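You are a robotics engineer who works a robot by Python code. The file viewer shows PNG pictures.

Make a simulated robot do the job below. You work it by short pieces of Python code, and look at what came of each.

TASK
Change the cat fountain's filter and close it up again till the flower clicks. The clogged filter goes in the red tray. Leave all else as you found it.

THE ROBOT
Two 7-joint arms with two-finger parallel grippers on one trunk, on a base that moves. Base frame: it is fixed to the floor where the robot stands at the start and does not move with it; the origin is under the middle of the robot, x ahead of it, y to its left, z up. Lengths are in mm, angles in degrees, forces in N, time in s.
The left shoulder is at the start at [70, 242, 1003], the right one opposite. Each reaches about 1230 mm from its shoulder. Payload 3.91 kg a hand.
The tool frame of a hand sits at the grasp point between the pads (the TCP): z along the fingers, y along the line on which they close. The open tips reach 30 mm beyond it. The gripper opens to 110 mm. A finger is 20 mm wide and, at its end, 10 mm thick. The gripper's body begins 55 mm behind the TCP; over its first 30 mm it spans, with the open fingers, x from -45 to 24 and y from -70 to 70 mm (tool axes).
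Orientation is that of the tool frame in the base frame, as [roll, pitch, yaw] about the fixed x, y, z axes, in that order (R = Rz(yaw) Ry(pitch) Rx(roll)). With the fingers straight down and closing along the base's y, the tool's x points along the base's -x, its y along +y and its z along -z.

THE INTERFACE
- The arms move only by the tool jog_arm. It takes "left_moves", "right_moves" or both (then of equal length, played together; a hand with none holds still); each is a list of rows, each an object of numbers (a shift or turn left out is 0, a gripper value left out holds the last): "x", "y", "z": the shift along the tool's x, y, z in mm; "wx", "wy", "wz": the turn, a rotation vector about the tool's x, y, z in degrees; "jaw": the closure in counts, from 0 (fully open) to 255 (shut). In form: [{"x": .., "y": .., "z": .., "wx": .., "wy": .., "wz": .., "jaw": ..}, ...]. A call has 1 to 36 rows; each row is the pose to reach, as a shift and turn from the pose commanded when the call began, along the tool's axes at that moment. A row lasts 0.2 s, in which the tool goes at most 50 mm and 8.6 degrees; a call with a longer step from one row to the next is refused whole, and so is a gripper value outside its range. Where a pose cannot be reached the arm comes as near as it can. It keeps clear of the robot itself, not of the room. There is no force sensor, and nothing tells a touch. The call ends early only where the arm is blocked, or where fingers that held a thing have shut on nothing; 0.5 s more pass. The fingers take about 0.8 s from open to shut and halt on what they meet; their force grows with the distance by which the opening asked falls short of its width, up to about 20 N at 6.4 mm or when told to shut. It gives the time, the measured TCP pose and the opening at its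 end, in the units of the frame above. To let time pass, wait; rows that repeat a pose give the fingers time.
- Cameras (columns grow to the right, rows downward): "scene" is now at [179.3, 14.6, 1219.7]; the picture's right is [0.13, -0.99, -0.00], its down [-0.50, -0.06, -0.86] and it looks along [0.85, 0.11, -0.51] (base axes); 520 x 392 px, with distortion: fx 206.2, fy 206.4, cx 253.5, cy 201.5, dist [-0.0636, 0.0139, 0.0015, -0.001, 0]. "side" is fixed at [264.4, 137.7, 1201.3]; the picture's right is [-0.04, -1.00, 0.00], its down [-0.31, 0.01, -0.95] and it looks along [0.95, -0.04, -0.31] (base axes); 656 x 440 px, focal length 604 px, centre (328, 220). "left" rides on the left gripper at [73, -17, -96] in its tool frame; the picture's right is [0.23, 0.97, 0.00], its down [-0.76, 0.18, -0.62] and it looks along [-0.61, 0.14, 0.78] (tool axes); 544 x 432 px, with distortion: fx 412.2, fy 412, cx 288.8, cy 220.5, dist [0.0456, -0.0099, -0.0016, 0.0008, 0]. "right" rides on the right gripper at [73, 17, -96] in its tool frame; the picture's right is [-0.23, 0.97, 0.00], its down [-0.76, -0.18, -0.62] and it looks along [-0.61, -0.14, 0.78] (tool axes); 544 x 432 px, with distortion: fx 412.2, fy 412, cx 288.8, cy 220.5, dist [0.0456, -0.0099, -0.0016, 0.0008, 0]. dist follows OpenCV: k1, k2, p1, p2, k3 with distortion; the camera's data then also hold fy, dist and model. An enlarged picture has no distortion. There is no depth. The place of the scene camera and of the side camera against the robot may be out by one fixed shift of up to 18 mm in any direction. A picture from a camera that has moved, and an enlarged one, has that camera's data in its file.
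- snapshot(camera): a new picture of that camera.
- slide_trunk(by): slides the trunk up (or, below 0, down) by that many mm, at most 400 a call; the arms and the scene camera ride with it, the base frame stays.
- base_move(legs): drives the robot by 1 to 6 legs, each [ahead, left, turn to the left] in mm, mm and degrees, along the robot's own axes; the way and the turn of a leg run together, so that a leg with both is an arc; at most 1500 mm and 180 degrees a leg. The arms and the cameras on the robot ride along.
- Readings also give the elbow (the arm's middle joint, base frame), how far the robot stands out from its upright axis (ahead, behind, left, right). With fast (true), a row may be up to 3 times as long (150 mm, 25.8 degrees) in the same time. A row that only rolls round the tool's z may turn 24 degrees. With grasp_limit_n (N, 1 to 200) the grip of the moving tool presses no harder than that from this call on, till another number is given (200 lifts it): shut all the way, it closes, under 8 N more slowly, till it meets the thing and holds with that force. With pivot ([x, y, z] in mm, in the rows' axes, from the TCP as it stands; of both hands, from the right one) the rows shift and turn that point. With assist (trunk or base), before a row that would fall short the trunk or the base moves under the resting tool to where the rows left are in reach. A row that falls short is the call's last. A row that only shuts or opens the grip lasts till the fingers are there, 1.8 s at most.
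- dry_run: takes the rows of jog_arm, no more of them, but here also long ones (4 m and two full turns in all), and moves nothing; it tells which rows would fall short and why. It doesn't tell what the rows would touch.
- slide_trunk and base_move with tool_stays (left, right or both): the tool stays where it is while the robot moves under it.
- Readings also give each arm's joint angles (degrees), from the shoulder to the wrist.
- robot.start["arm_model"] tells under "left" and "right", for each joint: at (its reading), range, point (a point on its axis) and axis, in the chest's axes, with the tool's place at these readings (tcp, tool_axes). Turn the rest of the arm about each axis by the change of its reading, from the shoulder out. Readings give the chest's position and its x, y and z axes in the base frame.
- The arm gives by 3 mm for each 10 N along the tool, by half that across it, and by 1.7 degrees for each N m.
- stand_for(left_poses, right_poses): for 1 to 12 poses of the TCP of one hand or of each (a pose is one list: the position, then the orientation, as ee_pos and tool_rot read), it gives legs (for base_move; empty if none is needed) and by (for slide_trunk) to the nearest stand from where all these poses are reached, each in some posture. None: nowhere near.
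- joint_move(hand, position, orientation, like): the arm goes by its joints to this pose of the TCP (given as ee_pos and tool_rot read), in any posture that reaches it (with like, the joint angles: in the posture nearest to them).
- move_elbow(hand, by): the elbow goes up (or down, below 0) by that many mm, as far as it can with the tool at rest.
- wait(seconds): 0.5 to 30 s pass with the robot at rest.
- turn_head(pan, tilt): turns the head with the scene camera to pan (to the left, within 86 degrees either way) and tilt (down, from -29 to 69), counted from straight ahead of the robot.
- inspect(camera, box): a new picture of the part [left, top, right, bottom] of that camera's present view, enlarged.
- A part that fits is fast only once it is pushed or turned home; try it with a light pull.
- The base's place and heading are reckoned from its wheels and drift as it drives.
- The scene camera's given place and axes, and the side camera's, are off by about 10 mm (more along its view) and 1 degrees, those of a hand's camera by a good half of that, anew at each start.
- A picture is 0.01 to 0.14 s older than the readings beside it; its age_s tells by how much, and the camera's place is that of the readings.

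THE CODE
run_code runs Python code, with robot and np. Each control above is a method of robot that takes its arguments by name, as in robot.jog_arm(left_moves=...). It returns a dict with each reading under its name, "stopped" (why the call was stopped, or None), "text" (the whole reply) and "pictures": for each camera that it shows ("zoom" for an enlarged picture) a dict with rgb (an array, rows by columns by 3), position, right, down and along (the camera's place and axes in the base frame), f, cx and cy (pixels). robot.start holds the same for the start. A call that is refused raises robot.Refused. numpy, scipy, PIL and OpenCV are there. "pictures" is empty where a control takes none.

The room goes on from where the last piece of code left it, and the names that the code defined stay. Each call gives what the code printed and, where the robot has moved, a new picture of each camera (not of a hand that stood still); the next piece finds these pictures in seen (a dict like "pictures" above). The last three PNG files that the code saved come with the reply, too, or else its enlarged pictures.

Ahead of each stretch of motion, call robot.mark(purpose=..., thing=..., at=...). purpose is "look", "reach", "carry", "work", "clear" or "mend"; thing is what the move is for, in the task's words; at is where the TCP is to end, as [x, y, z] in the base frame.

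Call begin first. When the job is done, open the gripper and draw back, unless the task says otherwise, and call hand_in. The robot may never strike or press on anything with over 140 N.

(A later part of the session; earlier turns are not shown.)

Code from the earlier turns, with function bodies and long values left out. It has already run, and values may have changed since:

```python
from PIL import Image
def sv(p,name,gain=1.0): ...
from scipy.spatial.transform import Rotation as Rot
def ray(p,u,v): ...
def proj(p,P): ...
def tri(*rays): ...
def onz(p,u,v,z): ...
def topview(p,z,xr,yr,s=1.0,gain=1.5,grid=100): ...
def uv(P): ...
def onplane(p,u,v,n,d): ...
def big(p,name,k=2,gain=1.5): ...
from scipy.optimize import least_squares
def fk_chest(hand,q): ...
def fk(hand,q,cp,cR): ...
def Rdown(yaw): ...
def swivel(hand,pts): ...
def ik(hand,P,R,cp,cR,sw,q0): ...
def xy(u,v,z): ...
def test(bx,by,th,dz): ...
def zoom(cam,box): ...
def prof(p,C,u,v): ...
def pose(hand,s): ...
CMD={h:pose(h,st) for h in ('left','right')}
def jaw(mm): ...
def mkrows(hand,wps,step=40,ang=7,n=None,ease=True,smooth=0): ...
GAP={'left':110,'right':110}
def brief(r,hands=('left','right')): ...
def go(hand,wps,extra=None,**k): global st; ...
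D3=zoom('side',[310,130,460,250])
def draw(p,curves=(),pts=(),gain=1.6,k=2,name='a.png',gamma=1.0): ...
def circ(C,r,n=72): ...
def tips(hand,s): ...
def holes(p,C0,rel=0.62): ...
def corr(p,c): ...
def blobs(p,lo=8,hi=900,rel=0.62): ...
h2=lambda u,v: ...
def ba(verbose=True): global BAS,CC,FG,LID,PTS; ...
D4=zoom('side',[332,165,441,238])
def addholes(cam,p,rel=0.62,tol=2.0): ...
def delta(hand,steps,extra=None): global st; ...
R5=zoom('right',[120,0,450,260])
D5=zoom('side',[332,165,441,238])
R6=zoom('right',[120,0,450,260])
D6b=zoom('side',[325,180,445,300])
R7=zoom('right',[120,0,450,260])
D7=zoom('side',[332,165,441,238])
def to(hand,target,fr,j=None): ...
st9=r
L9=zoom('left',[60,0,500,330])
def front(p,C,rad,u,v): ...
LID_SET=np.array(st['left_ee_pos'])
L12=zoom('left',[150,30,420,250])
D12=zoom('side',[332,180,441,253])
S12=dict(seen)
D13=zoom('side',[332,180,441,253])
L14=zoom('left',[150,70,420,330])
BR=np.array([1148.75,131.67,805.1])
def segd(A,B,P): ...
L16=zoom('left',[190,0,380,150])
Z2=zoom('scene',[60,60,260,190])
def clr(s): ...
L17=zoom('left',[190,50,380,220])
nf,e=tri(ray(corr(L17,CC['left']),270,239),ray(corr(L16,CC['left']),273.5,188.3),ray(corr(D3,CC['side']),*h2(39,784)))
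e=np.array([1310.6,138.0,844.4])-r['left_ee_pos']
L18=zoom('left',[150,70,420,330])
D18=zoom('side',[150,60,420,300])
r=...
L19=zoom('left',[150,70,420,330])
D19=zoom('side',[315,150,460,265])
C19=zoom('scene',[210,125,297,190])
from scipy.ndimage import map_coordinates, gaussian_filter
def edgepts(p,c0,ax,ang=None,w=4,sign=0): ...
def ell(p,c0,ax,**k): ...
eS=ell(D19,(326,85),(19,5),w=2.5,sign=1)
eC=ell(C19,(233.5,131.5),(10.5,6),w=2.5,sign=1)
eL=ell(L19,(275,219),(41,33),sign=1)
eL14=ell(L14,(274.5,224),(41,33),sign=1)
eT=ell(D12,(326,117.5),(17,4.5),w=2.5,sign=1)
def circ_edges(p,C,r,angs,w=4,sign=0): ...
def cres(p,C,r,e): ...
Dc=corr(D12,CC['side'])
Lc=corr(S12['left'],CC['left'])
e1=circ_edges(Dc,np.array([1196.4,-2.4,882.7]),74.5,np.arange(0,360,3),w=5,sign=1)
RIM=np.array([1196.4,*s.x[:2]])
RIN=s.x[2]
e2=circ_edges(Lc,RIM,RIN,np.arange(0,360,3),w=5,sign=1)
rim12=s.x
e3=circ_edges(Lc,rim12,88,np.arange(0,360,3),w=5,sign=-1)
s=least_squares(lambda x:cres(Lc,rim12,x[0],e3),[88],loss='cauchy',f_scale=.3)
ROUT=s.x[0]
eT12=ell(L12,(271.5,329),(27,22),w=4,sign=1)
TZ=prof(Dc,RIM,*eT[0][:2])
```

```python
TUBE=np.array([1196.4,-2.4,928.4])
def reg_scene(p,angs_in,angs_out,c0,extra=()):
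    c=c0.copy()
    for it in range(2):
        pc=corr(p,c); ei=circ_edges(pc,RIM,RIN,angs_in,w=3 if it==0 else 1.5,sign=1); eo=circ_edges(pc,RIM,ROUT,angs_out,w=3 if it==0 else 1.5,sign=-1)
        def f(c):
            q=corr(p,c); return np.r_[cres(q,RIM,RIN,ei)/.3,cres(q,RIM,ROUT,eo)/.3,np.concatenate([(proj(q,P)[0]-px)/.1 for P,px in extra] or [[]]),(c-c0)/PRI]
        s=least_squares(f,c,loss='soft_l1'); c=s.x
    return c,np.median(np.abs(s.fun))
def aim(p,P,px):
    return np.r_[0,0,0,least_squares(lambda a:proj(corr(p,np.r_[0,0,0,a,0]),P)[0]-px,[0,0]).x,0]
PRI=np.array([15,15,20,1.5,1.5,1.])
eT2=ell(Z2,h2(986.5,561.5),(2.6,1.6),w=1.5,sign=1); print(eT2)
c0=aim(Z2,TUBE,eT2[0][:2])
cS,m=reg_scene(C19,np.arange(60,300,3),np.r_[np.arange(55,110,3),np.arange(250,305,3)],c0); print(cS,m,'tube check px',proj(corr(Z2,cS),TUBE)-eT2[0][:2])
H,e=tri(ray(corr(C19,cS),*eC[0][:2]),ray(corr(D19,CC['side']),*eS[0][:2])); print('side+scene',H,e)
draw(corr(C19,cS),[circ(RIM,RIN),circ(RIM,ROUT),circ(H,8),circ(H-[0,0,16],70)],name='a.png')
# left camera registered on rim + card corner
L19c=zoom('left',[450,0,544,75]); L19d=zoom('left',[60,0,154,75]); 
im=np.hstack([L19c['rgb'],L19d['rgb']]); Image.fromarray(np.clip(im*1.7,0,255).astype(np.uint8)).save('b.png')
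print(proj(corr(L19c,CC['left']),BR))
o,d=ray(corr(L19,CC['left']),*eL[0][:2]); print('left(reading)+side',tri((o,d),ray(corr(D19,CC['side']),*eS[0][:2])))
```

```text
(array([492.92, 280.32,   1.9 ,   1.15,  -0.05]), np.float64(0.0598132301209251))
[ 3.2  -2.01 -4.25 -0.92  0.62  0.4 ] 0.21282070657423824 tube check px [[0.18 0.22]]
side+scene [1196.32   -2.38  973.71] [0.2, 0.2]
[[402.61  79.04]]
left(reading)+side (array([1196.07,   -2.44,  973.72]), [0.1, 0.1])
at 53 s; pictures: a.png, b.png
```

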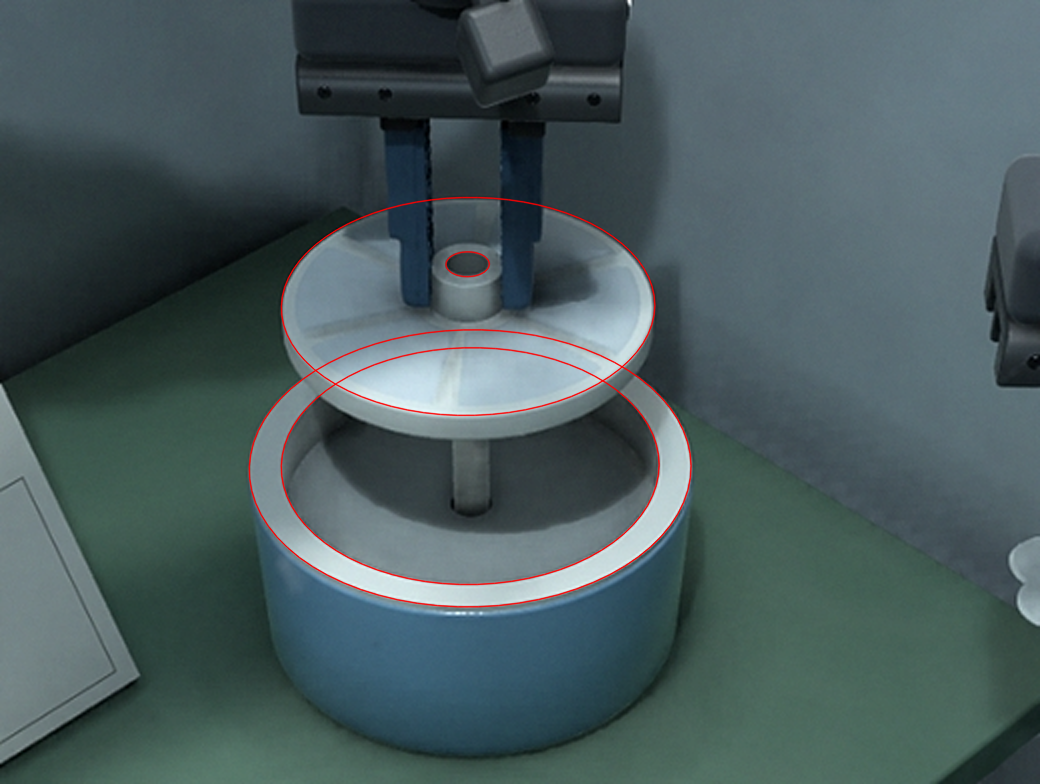

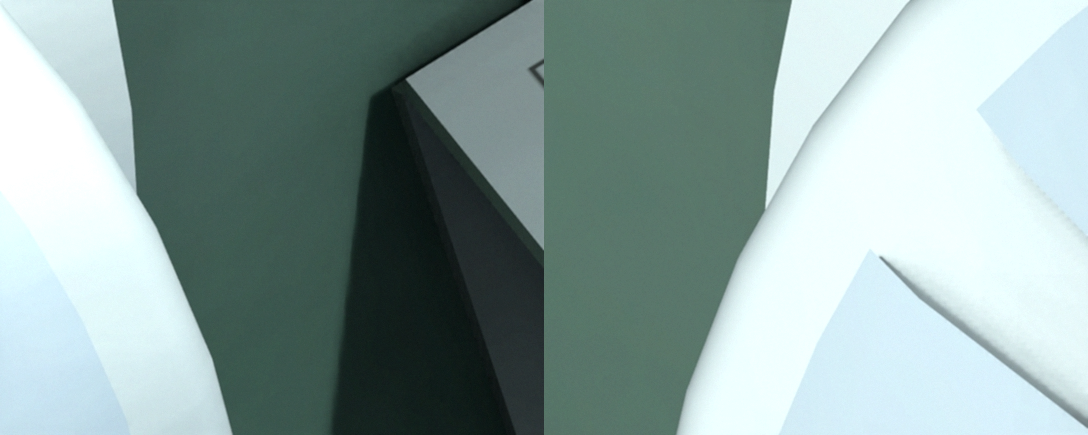

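```python
r=delta('left',[([0,0,-z],None) for z in (8,15,20,26,34)])
L20=zoom('left',[150,70,420,330]); sv(L20,'a.png',1.8)
D20=zoom('side',[332,165,441,238]); sv(D20,'b.png',2.0)
```

```text
t 54.4 stopped None
left [1197.4, -0.3, 956.4] [-179.9, 0.1, -179.9] gap 25.5 q [100.5, 32.5, -124.2, 80.1, 104.5, -63.4, 53.7] E uv [ 414.  853. 1367.]
chest [267.4, -42.7, 1301.9] [251.9, -43.7, -11.9]
cmd [1198.2   -2.5  954. ]
at 54 s; pictures: scene, left, side, a.png, b.png
```

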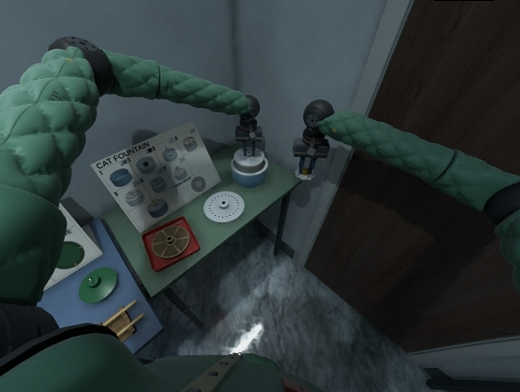

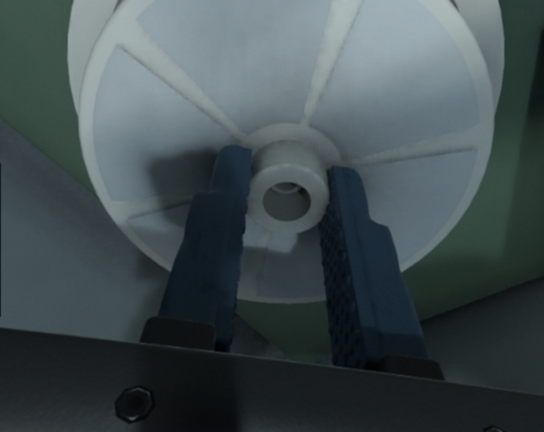

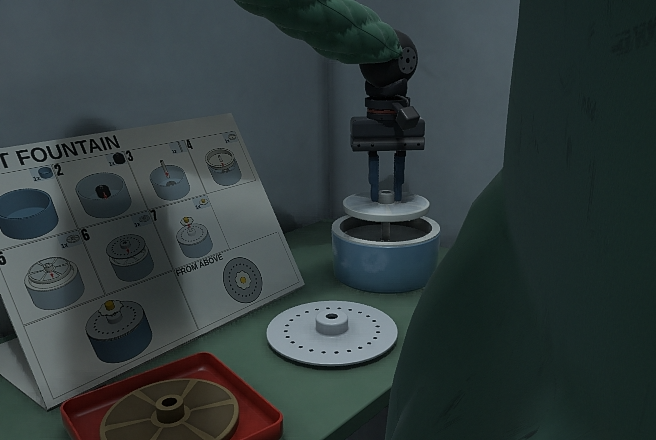

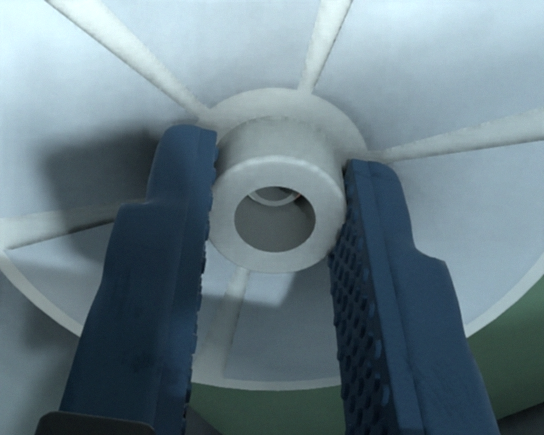

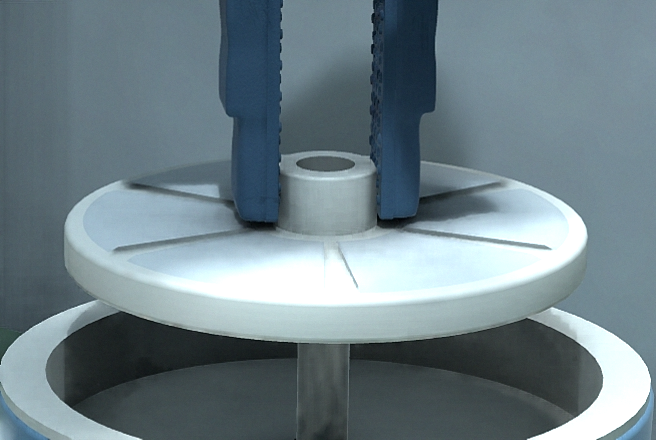

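```python
h=prof(corr(D20,CC['side']),TUBE,*ell(D20,(326,163.5),(30,7.5),w=2.5,sign=1)[0][:2]); print(h)
dz=h[2]-888.0
r=delta('left',[([0,0,-z],None) for z in (12,28,41,dz-3,dz)])
st21=r
L21=zoom('left',[150,70,420,330]); sv(L21,'a.png',1.8)
D21=zoom('side',[332,180,441,253])
Image.fromarray(np.clip(np.vstack([D13['rgb'],D21['rgb']])*1.7,0,255).astype(np.uint8)).save('b.png')
```

```text
[1196.45   -2.06  940.74]
t 55.7 stopped None
left [1195.7, -1.7, 905.3] [-179.8, 0.2, -179.9] gap 25.6 q [97.2, 31.4, -125.1, 78.3, 103.3, -60.4, 53.6] E uv [ 427.  849. 1340.]
chest [267.1, -42.8, 1301.8] [251.9, -43.7, -11.9]
cmd [1198.2    -2.5   901.26]
at 56 s; pictures: scene, left, side, a.png, b.png
```

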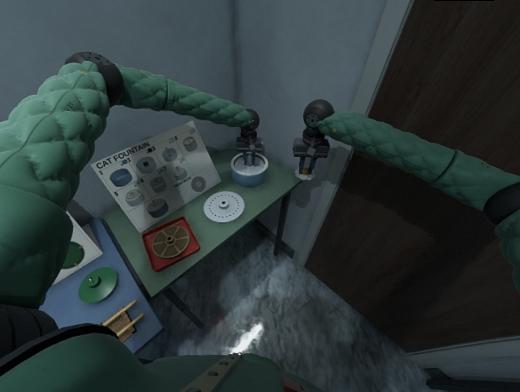

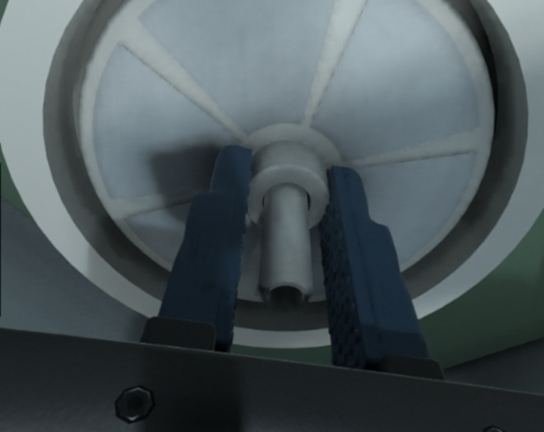

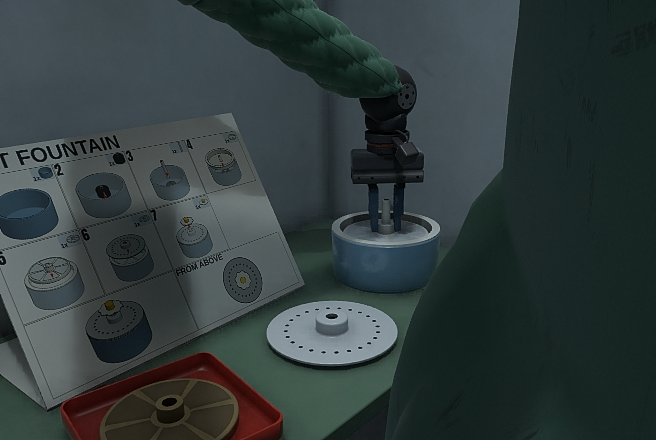

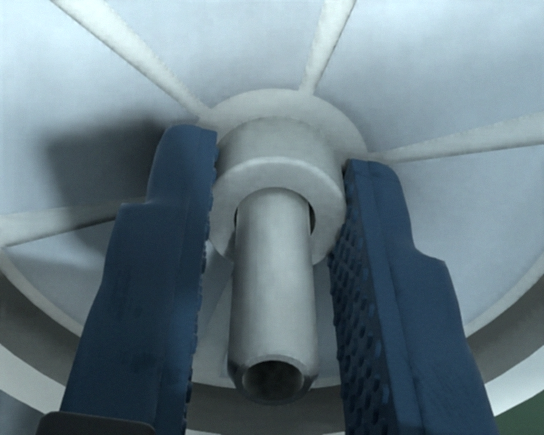

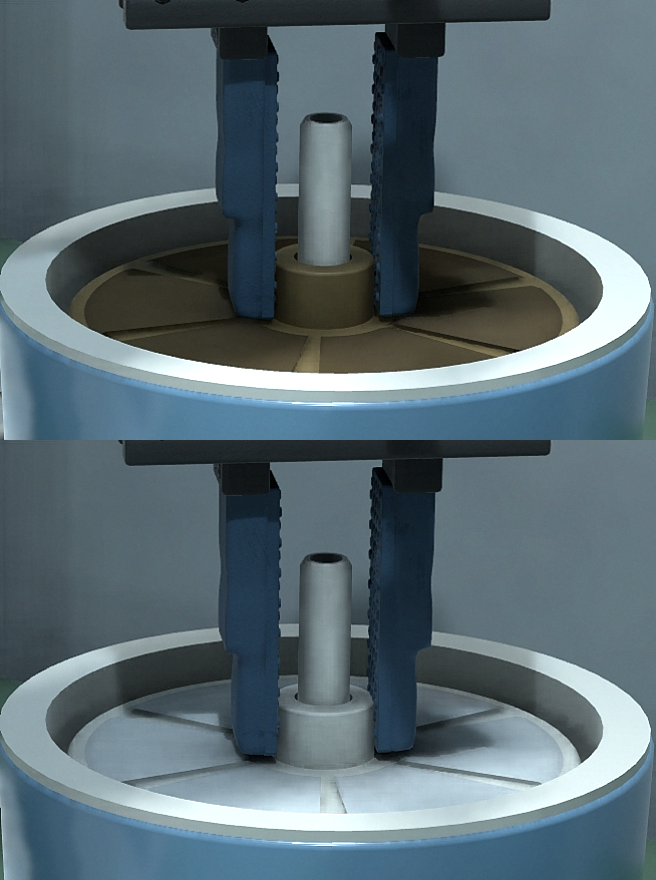

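```python
robot.mark(purpose='clear',thing="new filter",at=[1196.4,-2.4,970])
r=delta('left',[([0,0,0.8],jaw(50))])
robot.mark(purpose='reach',thing="cat fountain's lid",at=[987.5,96.7,844.5])
r=go('left',[([1198,-2.5,955],None,60),([1150,20,978],None,66),([1050,68,955],None,68),([991,95,900],None,68),([991,95,872],None,68)],step=40,smooth=0.7)
st22=r
L22=zoom('left',[60,0,500,330]); sv(L22,'a.png',1.6)
D22=zoom('side',[260,260,440,380]); sv(D22,'b.png',1.8)
D22b=zoom('side',[332,180,441,253]); sv(D22b,'c.png',1.7)
```

```text
t 56.4 stopped None
left [1195.7, -2.9, 903.9] [-179.8, 0.1, -179.9] gap 49.8 q [97.0, 31.4, -125.0, 78.2, 103.4, -60.4, 53.6] E uv [ 426.  848. 1341.]
chest [267.2, -42.8, 1301.7] [251.9, -43.7, -11.9]
cmd [1198.2    -2.5   902.06]
t 58.9 stopped None
left [989.0, 97.4, 875.8] [-179.9, 0.0, 180.0] gap 67.5 q [94.4, 51.8, -122.2, 110.7, 81.3, -62.0, 72.3] E uv [ 251.  917. 1312.]
chest [267.1, -41.4, 1302.9] [251.9, -43.7, -11.9]
cmd [991.  95. 872.]
at 59 s; pictures: scene, left, side, a.png, b.png, c.png
```

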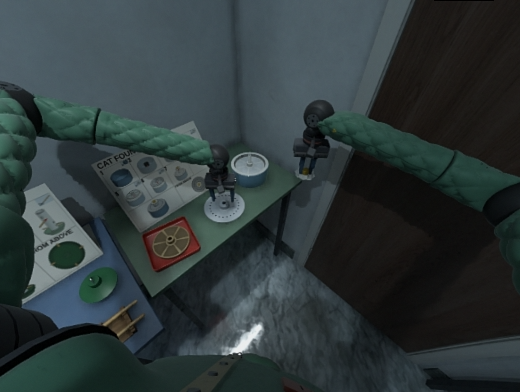

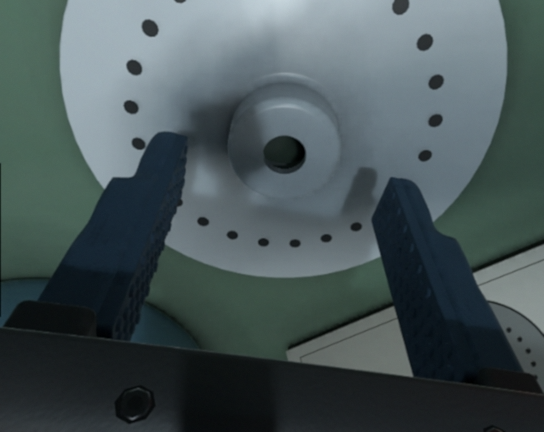

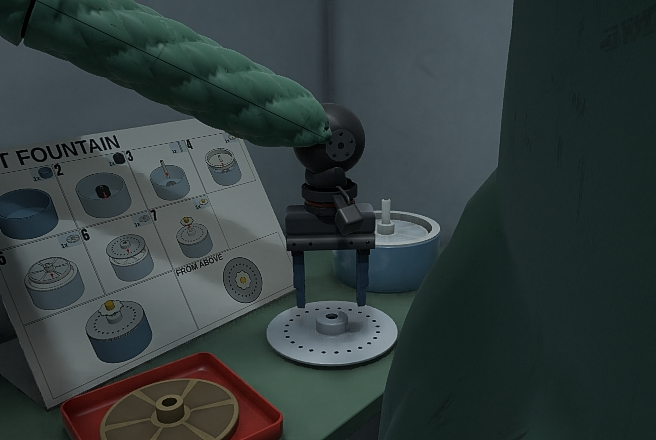

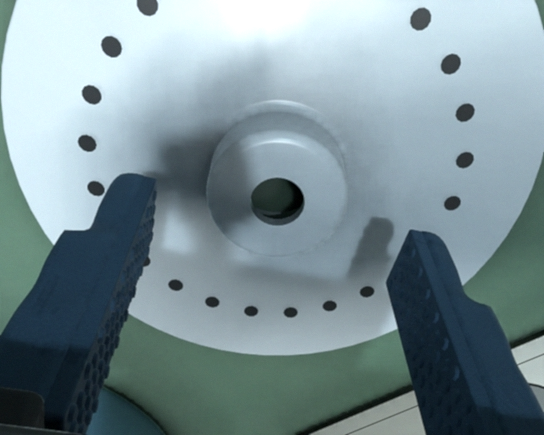

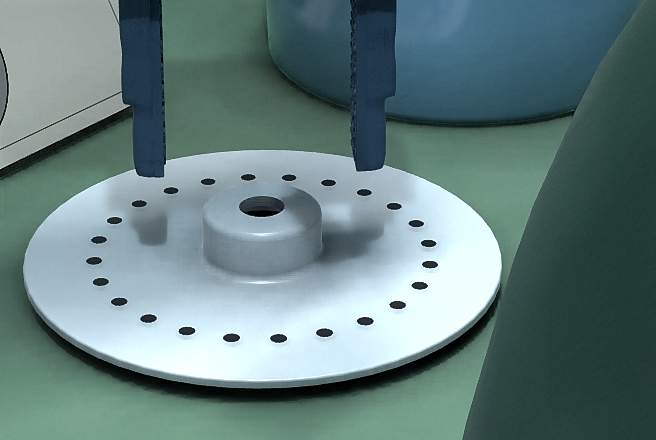

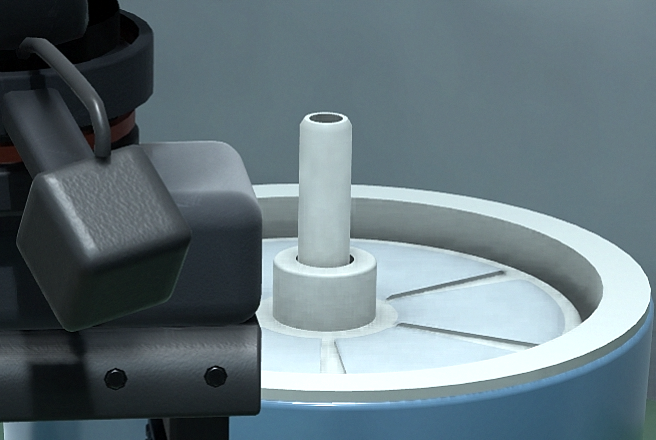

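```python
def lidfit(cam,p,C0,tilt=False):
    pc=corr(p,CC[cam]); b,a,x=holes(pc,np.array(C0,float)); k=np.round((a-x[3])/15)*15
    def f(y):
        an=np.radians(k+y[3]); W=LID[3]*np.stack([np.cos(an),np.sin(an),0*an],1)
        if tilt: W=Rot.from_rotvec(np.radians([y[4],y[5],0])).apply(W)
        return (proj(pc,W+y[:3])-b).ravel()
    s=least_squares(f,[x[0],x[1],C0[2],x[3]]+([0,0] if tilt else []),loss='soft_l1',f_scale=.4); return s.x,len(b),np.abs(s.fun).mean()
x9=lidfit('left',L9,[1196,-2,886.4]); print(x9,x9[0][:3]-st9['left_ee_pos'])
x22=lidfit('left',L22,[988,97,811.5]); print(x22)
tgt=x22[0][:3]+[0,0,33]; print(tgt)
assert np.linalg.norm(tgt-LID_SET)<5
r=to('left',tgt,[.4,.85,1,1],j=[jaw(66),jaw(62),jaw(58),255])
st23=r
L23=zoom('left',[60,0,500,330]); sv(L23,'a.png',1.6)
x23=lidfit('left',L23,[988,97,811.5],True); print(x23,x23[0][:3]-r['left_ee_pos'])
D23=zoom('side',[260,260,440,380]); sv(D23,'b.png',1.8)
```

```text
(array([1196.55,   -2.64,  885.31,    2.57]), 16, np.float64(0.18519820318676938)) [  1.15  -0.04 -33.89]
(array([988.92,  95.32, 809.33,   2.47]), 15, np.float64(0.07382116626376707))
[988.92  95.32 842.33]
t 60.8 stopped None
left [989.8, 91.9, 842.0] [-179.7, -0.1, 179.9] gap 43.5 q [91.2, 50.6, -122.0, 108.7, 79.4, -60.0, 72.7] E uv [ 262.  919. 1290.]
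chest [266.6, -41.7, 1302.5] [251.9, -43.7, -11.9]
cmd [990.92  92.92 838.53]
(array([989.23,  92.26, 808.19,   2.4 ,  -0.03,   0.06]), 16, np.float64(0.045110196821387394)) [ -0.57   0.36 -33.81]
at 61 s; pictures: scene, left, side, a.png, b.png
```

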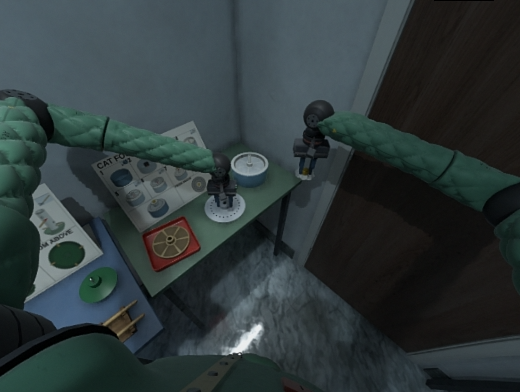

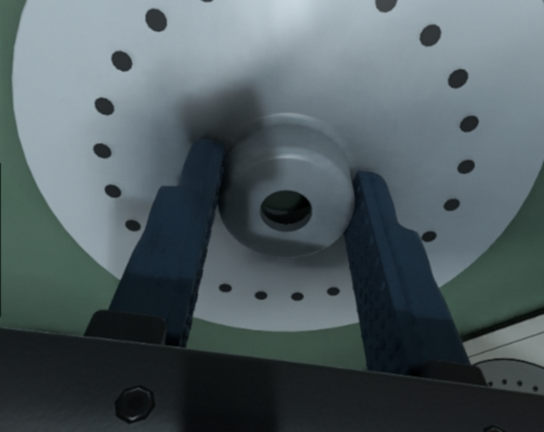

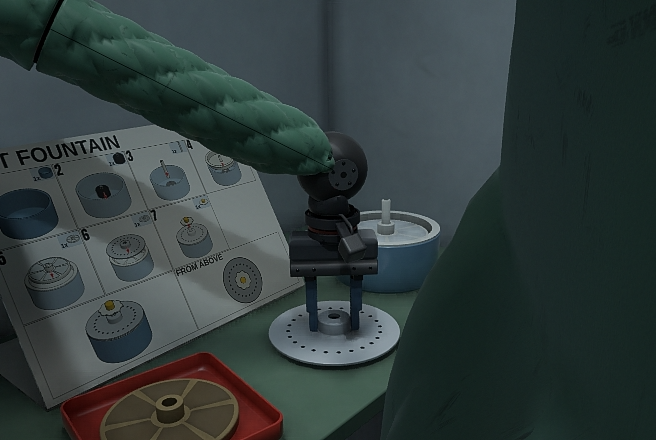

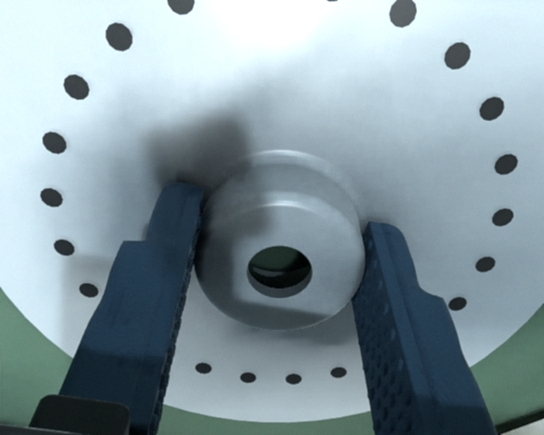

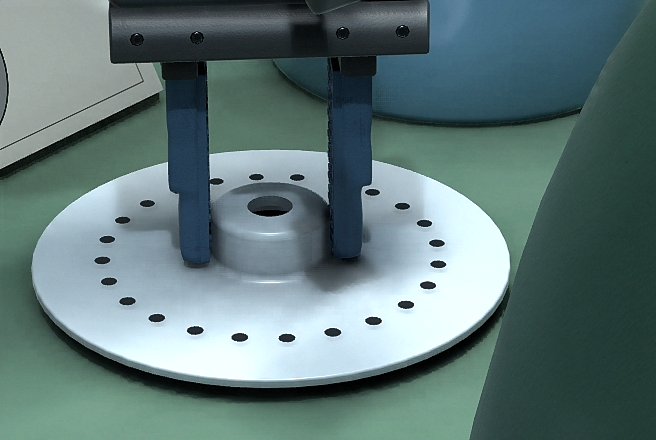

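```python
robot.mark(purpose='carry',thing="cat fountain's lid",at=[1196.4,-2.4,919.5])
r=go('left',[([991,93,905],None,None),([1022,80,962],None,None),([1105,41,997],None,None),([1175,8,997],None,None),([1198.2,-2.7,984],None,None)],step=38,smooth=0.7)
st24=r
L24=zoom('left',[60,0,500,330])
D24=zoom('side',[332,165,441,238]); sv(D24,'a.png',1.9)
C24=zoom('scene',[210,125,297,190]); sv(C24,'b.png',1.8)
x24=lidfit('left',L24,np.array(r['left_ee_pos'])-[0,0,33.8],True); print(x24)
```

```text
t 63.3 stopped None
left [1196.9, -2.6, 986.5] [-179.7, -0.2, 179.9] gap 43.5 q [96.5, 35.8, -113.4, 81.1, 98.4, -71.0, 54.9] E uv [ 393.  870. 1341.]
chest [269.0, -42.8, 1302.1] [251.9, -43.7, -11.9]
cmd [1198.2   -2.7  984. ]
(array([1197.93,   -1.67,  954.37,    2.27,   -0.06,    0.12]), 16, np.float64(0.04473855642573432))
at 63 s; pictures: scene, left, side, a.png, b.png
```

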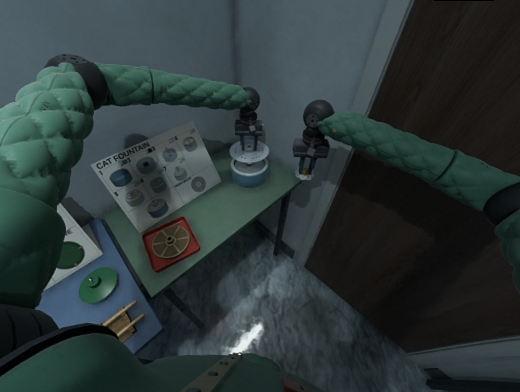

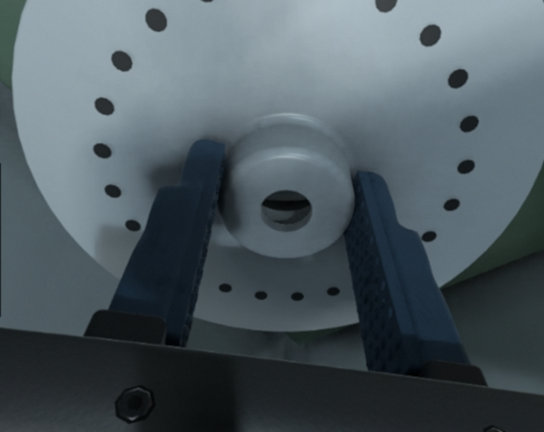

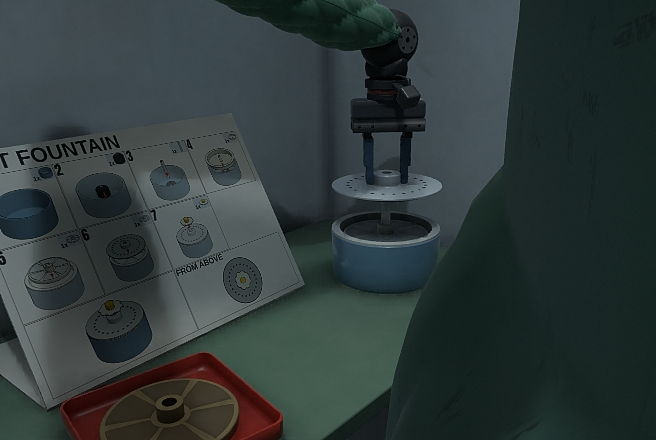

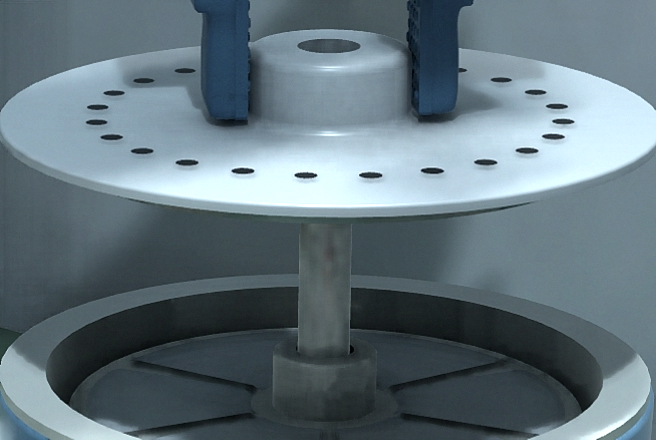

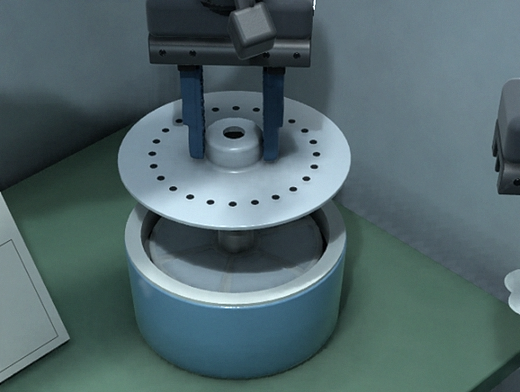

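```python
PRI=np.array([2,2,2,.3,.3,.15])
c2,m=reg_scene(C24,np.arange(85,270,3),np.r_[np.arange(75,115,2),np.arange(245,285,2)],cS); print(c2,m)
eS=ell(D24,(329,46),(31,7),w=2.5,sign=1); eC=ell(C24,(234,132.5),(11,6),w=2.,sign=1); print(eS,eC)
H,e=tri(ray(corr(C24,c2),*eC[0][:2]),ray(corr(D24,CC['side']),*eS[0][:2])); print('hole',H,e)
CC['scene']=c2
xs=lidfit('side',D24,[1197,-2,955]); xc=lidfit('scene',C24,[1197,-2,955]); print(xs,xc)
def rr_(p,P): o=np.array(p['position']); d=P-o; return o,d/np.linalg.norm(d)
print('ring',tri(rr_(corr(D24,CC['side']),xs[0][:3]),rr_(corr(C24,c2),xc[0][:3])))
```

```text
[ 3.46 -1.97 -3.47 -0.91  0.6   0.43] 0.33851305784131647
(array([328.45,  45.5 ,  31.47,   7.21,   0.01]), np.float64(0.09071403522829069)) (array([233.51, 132.04,  10.98,   6.33,  -0.01]), np.float64(0.05952385827933512))
hole [1198.11   -2.48  972.64] [0.2, 0.2]
(array([1197.85,   -2.59,  954.06,    2.37]), 19, np.float64(0.23422734046104404)) (array([1197.98,   -2.35,  954.06,    1.92]), 21, np.float64(0.08915810287161023))
ring (array([1197.77,   -2.47,  954.14]), [0.1, 0.1])
at 63 s; pictures: none, as the robot has not moved
```

```python
r=delta('left',[([-1,0,-10],None),([-1.5,0,-24],None),([-1.5,0,-35],None),([-1.5,0,-41],None),([-1.5,0,-47],None)])
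L25=zoom('left',[150,70,420,330]); sv(L25,'a.png',1.6)
D25=zoom('side',[332,165,441,238]); sv(D25,'b.png',1.9)
xs=lidfit('side',D25,[1197,-2,907]); print(xs)
```

```text
t 64.7 stopped None
left [1195.3, -2.0, 938.9] [-179.7, -0.2, 179.9] gap 43.5 q [93.4, 35.0, -114.1, 79.7, 96.9, -68.2, 54.9] E uv [ 403.  866. 1316.]
chest [269.0, -43.1, 1302.5] [251.9, -43.7, -11.9]
cmd [1196.7   -2.7  937. ]
(array([1195.94,   -1.98,  907.07,    2.37]), 19, np.float64(0.16417820840439426))
at 65 s; pictures: scene, left, side, a.png, b.png
```

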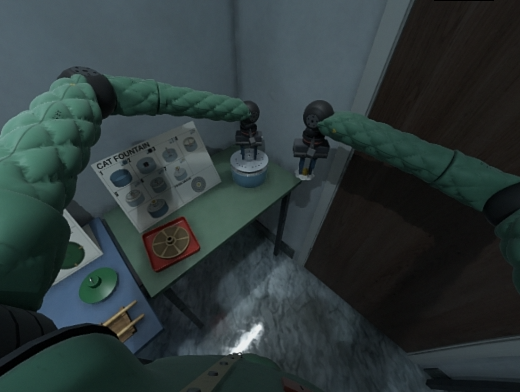

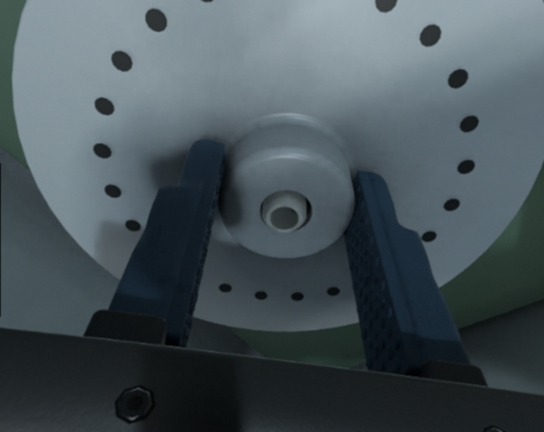

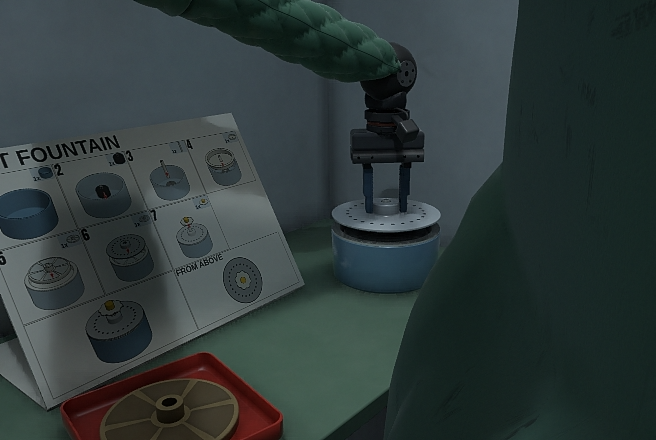

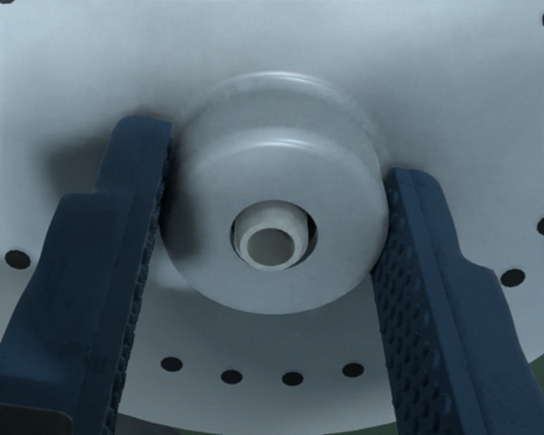

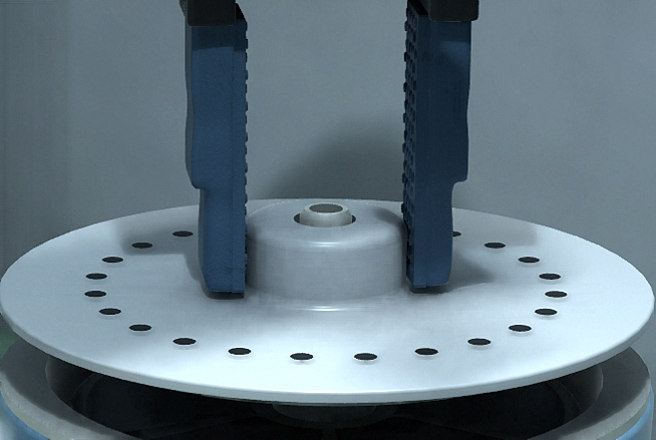

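```python
r=delta('left',[([0.2,-.3,-8],None),([.3,-.4,-14],None),([.3,-.4,-19],None),([.3,-.4,-22],None)])
D26=zoom('side',[332,165,441,238])
print(lidfit('side',D26,[1197,-2,886.5]),lidfit('side',D7,[1197,-2,886.5]))
D26b=zoom('side',[325,180,445,300])
Image.fromarray(np.clip(np.vstack([D6b['rgb'],D26b['rgb']])*1.7,0,255).astype(np.uint8)).save('b.png')
```

```text
t 65.7 stopped None
left [1196.3, -3.0, 917.6] [-179.8, -0.2, 179.9] gap 43.5 q [91.8, 34.5, -114.0, 78.7, 96.1, -67.3, 54.7] E uv [ 406.  862. 1303.]
chest [268.6, -43.2, 1302.6] [251.9, -43.7, -11.9]
cmd [1197.    -3.1  915. ]
(array([1196.21,   -1.9 ,  887.16,    2.35]), 19, np.float64(0.14357535579107375)) (array([1196.62,   -2.36,  886.37,    2.57]), 21, np.float64(0.06850810649201426))
at 66 s; pictures: scene, left, side, b.png
```

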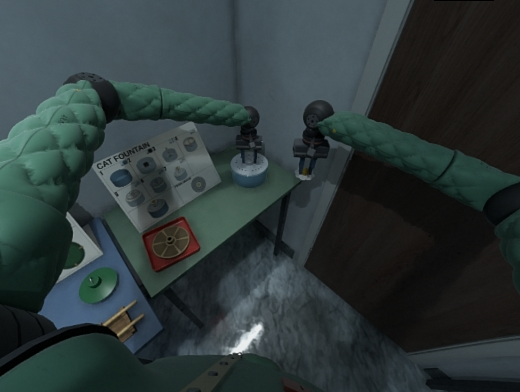

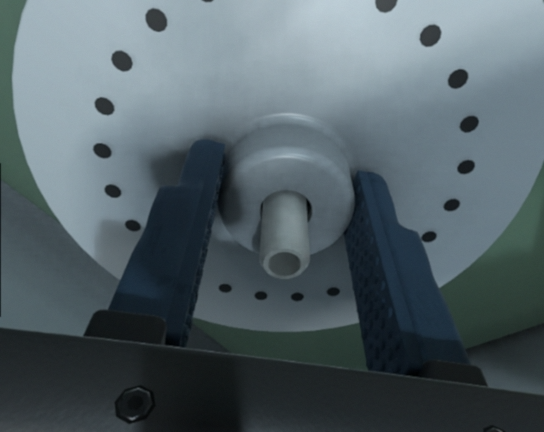

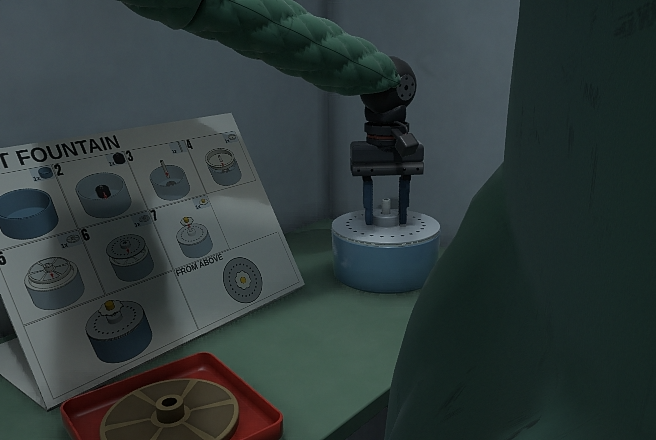

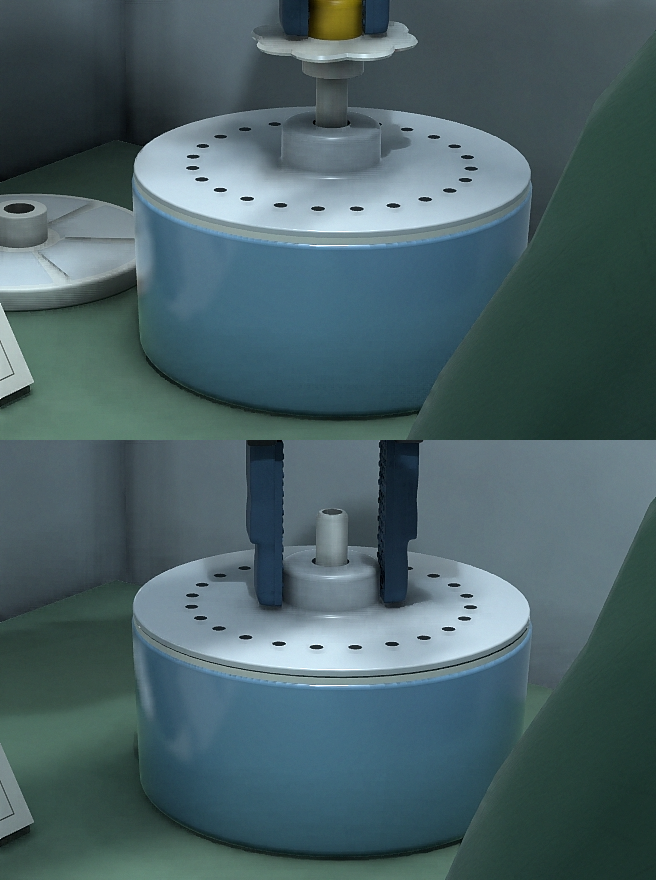

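```python
robot.mark(purpose='work',thing="cat fountain's lid",at=[1196.4,-2.6,916.5])
r=delta('left',[([0.1,-.2,-1.8],None),([0.2,-.3,-3.5],None)])
D27=zoom('side',[332,165,441,238])
print(lidfit('side',D27,[1197,-2,886.5],True),lidfit('side',D7,[1197,-2,886.5],True))
D27b=zoom('side',[325,180,445,300]); sv(D27b,'b.png',1.7)
```

```text
t 66.3 stopped None
left [1196.1, -3.4, 917.5] [-179.8, -0.1, 179.9] gap 43.5 q [91.7, 34.5, -113.9, 78.5, 96.0, -67.3, 54.7] E uv [ 407.  863. 1303.]
chest [266.3, -42.4, 1304.4] [251.9, -43.7, -11.9]
cmd [1197.2   -3.4  911.5]
(array([1196.09,   -2.45,  886.36,    2.25,    0.03,   -0.03]), 19, np.float64(0.04286672045294332)) (array([1196.68,   -2.36,  886.35,    2.58,    0.03,   -0.02]), 21, np.float64(0.036365017486835155))
at 66 s; pictures: scene, side, b.png
```

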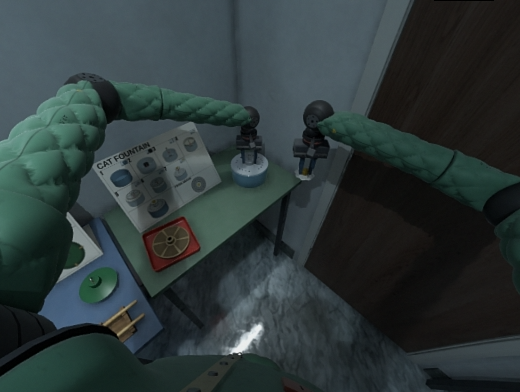

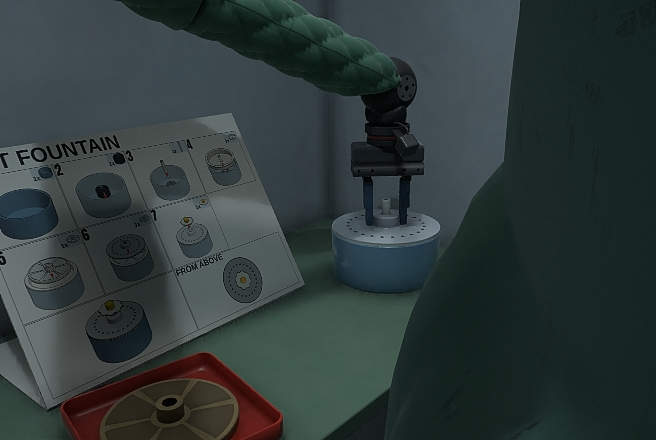

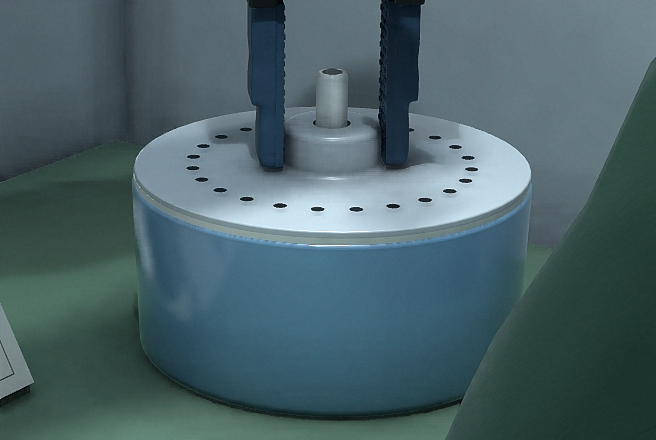

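```python
robot.mark(purpose='clear',thing="cat fountain's lid",at=[950,140,1120])
r=delta('left',[([0,0,3.5],jaw(68))])
assert r['left_finger_gap']>55
lr,endL,gL=mkrows('left',[([1197,-3,975],None,80),([1130,40,1040],None,100),([950,140,1120],Rdown(-15),110)],step=44,smooth=0.8)
rr,endR,_=mkrows('right',[([1180,-22,1010],None,None),([1197.2,-1.8,988],None,None)],step=36,smooth=0.6)
z0=dict(x=0,y=0,z=0); rr=[z0]*4+rr; n=max(len(lr),len(rr)); lr+=[lr[-1]]*(n-len(lr)); rr+=[rr[-1]]*(n-len(rr))
d=robot.dry_run(left_moves=lr,right_moves=rr); print(n,d['text']); assert 'every row is in reach' in d['text']
robot.mark(purpose='carry',thing="cat fountain's flower",at=[1198,-2.3,989])
r=robot.jog_arm(left_moves=lr,right_moves=rr); st=st28=r; brief(r)
if r['stopped'] is None: CMD['left']=endL;CMD['right']=endR;GAP['left']=gL
R28=zoom('right',[120,0,450,260]); sv(R28,'a.png',1.8)
D28=zoom('side',[332,165,441,238]); sv(D28,'b.png',1.9)
C28=zoom('scene',[210,125,297,190]); sv(C28,'c.png',1.8)
```

```text
t 67.3 stopped None
left [1195.1, -1.9, 916.9] [-179.7, -0.2, 179.9] gap 68.6 q [92.4, 34.3, -115.0, 78.7, 96.8, -66.8, 54.7] E uv [ 406.  863. 1306.]
chest [267.6, -43.1, 1300.8] [251.9, -43.7, -11.9]
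cmd [1197.2   -3.4  915. ]
14 every row is in reach
t 71.2 stopped None
left [947.7, 142.3, 1122.0] [180.0, 0.0, 165.2] gap 108.6 q [112.8, 63.4, -114.8, 123.0, 95.6, -81.1, 54.2] E uv [ 129.  921. 1396.]
right [1197.1, -1.6, 989.0] [180.0, -0.1, -179.9] gap 23.5 q [78.9, -4.1, -82.9, 52.9, -103.8, 89.0, -135.7] E uv [ 812.  307. 1206.]
chest [267.2, -37.6, 1301.2] [251.9, -43.7, -11.9]
at 71 s; pictures: scene, right, left, side, a.png, b.png, c.png
```

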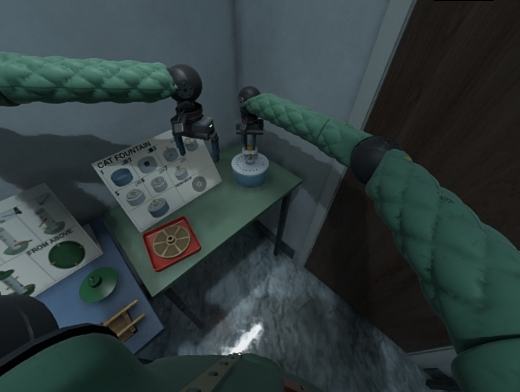

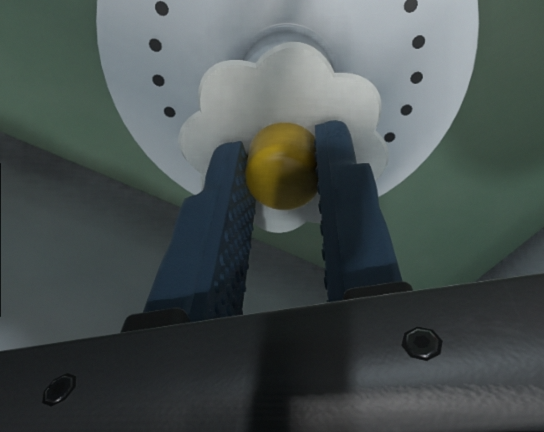

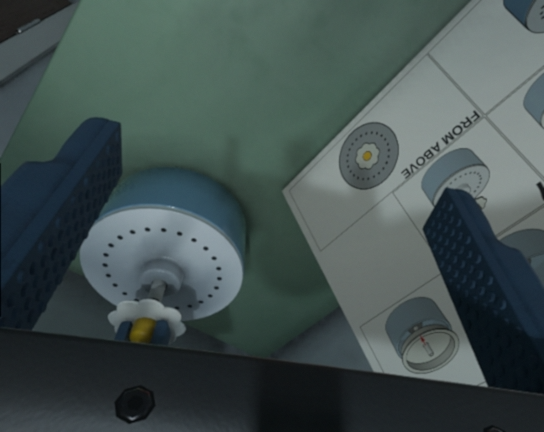

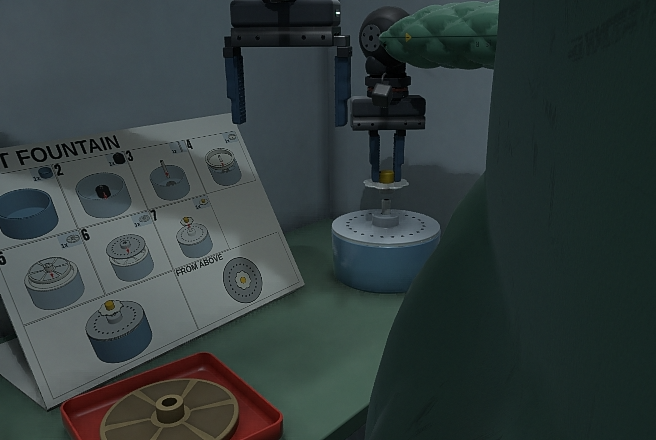

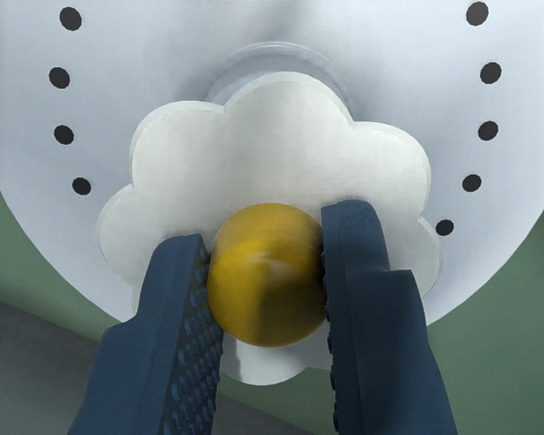

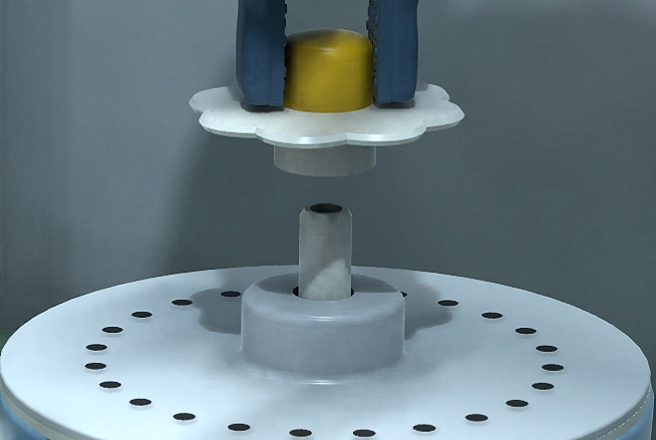

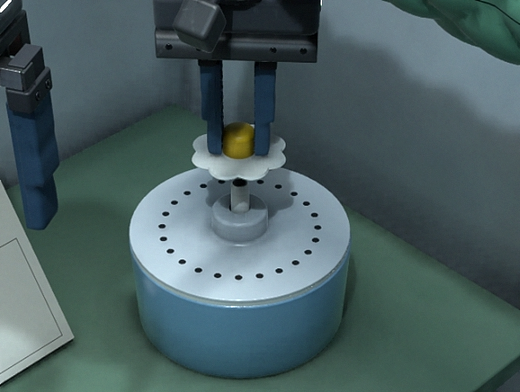

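```python
def flower_in_lid(p):
    x,n,e=lidfit('right',p,[1196.4,-2,886.4]); pc=corr(p,CC['right']); A=np.stack([pc['right'],pc['down'],pc['along']],1)
    return pc['position'],A,x[:3],n,e
o5,A5,l5,n,e=flower_in_lid(R5); print(n,e)
SOCK=A5.T@(l5+[0,0,912.1-886.4]-o5)
lid0=lidfit('side',D7,[1197,-2,886.5])[0][:3]; lid1=lidfit('side',D28,[1197,-2,886.5])[0][:3]; print('lid',lid0,lid1)
def sock_off(p):
    o,A,l,n,e=flower_in_lid(p); return o+A@SOCK-l+(lid1-lid0)-[0,0,912.1-886.4],n,e
print(sock_off(R28)); print(sock_off(R6)[0]-(lid1-lid0),sock_off(R7)[0]-(lid1-lid0))
Dc=corr(D28,CC['side']); print(prof(Dc,TUBE,324.5,163),prof(Dc,TUBE,*ell(D28,(326,208),(17,4.5),w=2.5,sign=1)[0][:2]))
```

```text
10 0.029228158675134175
lid [1196.62   -2.36  886.37] [1196.57   -2.    886.37]
(array([ 0.5 ,  0.36, 28.49]), 9, np.float64(0.03524226231523356))
[ 1.55 -0.88 16.64] [ 1.57 -0.77 33.23]
[1196.47   -1.89  940.86] [1196.4    -2.39  928.39]
at 71 s; pictures: none, as the robot has not moved
```

```python
robot.mark(purpose='work',thing="cat fountain's flower",at=[1197,-2.3,960.5])
r=delta('right',[([-.3,-.4,-z],None) for z in (6,11,15,20,25,29,33)])
st29=r
R29=zoom('right',[120,0,450,260]); sv(R29,'a.png',1.8)
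D29=zoom('side',[332,165,441,238])
Image.fromarray(np.clip(np.vstack([D5['rgb'],D29['rgb']])*1.8,0,255).astype(np.uint8)).save('b.png')
print(sock_off(R29))
def knobrows(p):
    a=p['rgb'].astype(float)[:,315:340].mean(1); y=(a[:,0]-a[:,2])/(a.sum(1)+1); i=np.nonzero(y>0.18)[0]; return i.min(),i.max()
print(knobrows(D4),knobrows(D5),knobrows(D29))
```

```text
t 72.9 stopped None
right [1195.2, -3.5, 960.5] [179.9, 0.0, -179.9] gap 23.5 q [77.4, -4.5, -83.9, 51.7, -104.4, 87.2, -136.3] E uv [ 805.  307. 1191.]
chest [266.3, -37.7, 1302.6] [251.9, -43.7, -11.9]
cmd [1196.9   -2.2  955. ]
(array([-0.19, -0.19,  0.01]), 10, np.float64(0.04213626066806988))
(np.int64(138), np.int64(216)) (np.int64(140), np.int64(216)) (np.int64(141), np.int64(216))
at 73 s; pictures: scene, right, side, a.png, b.png
```

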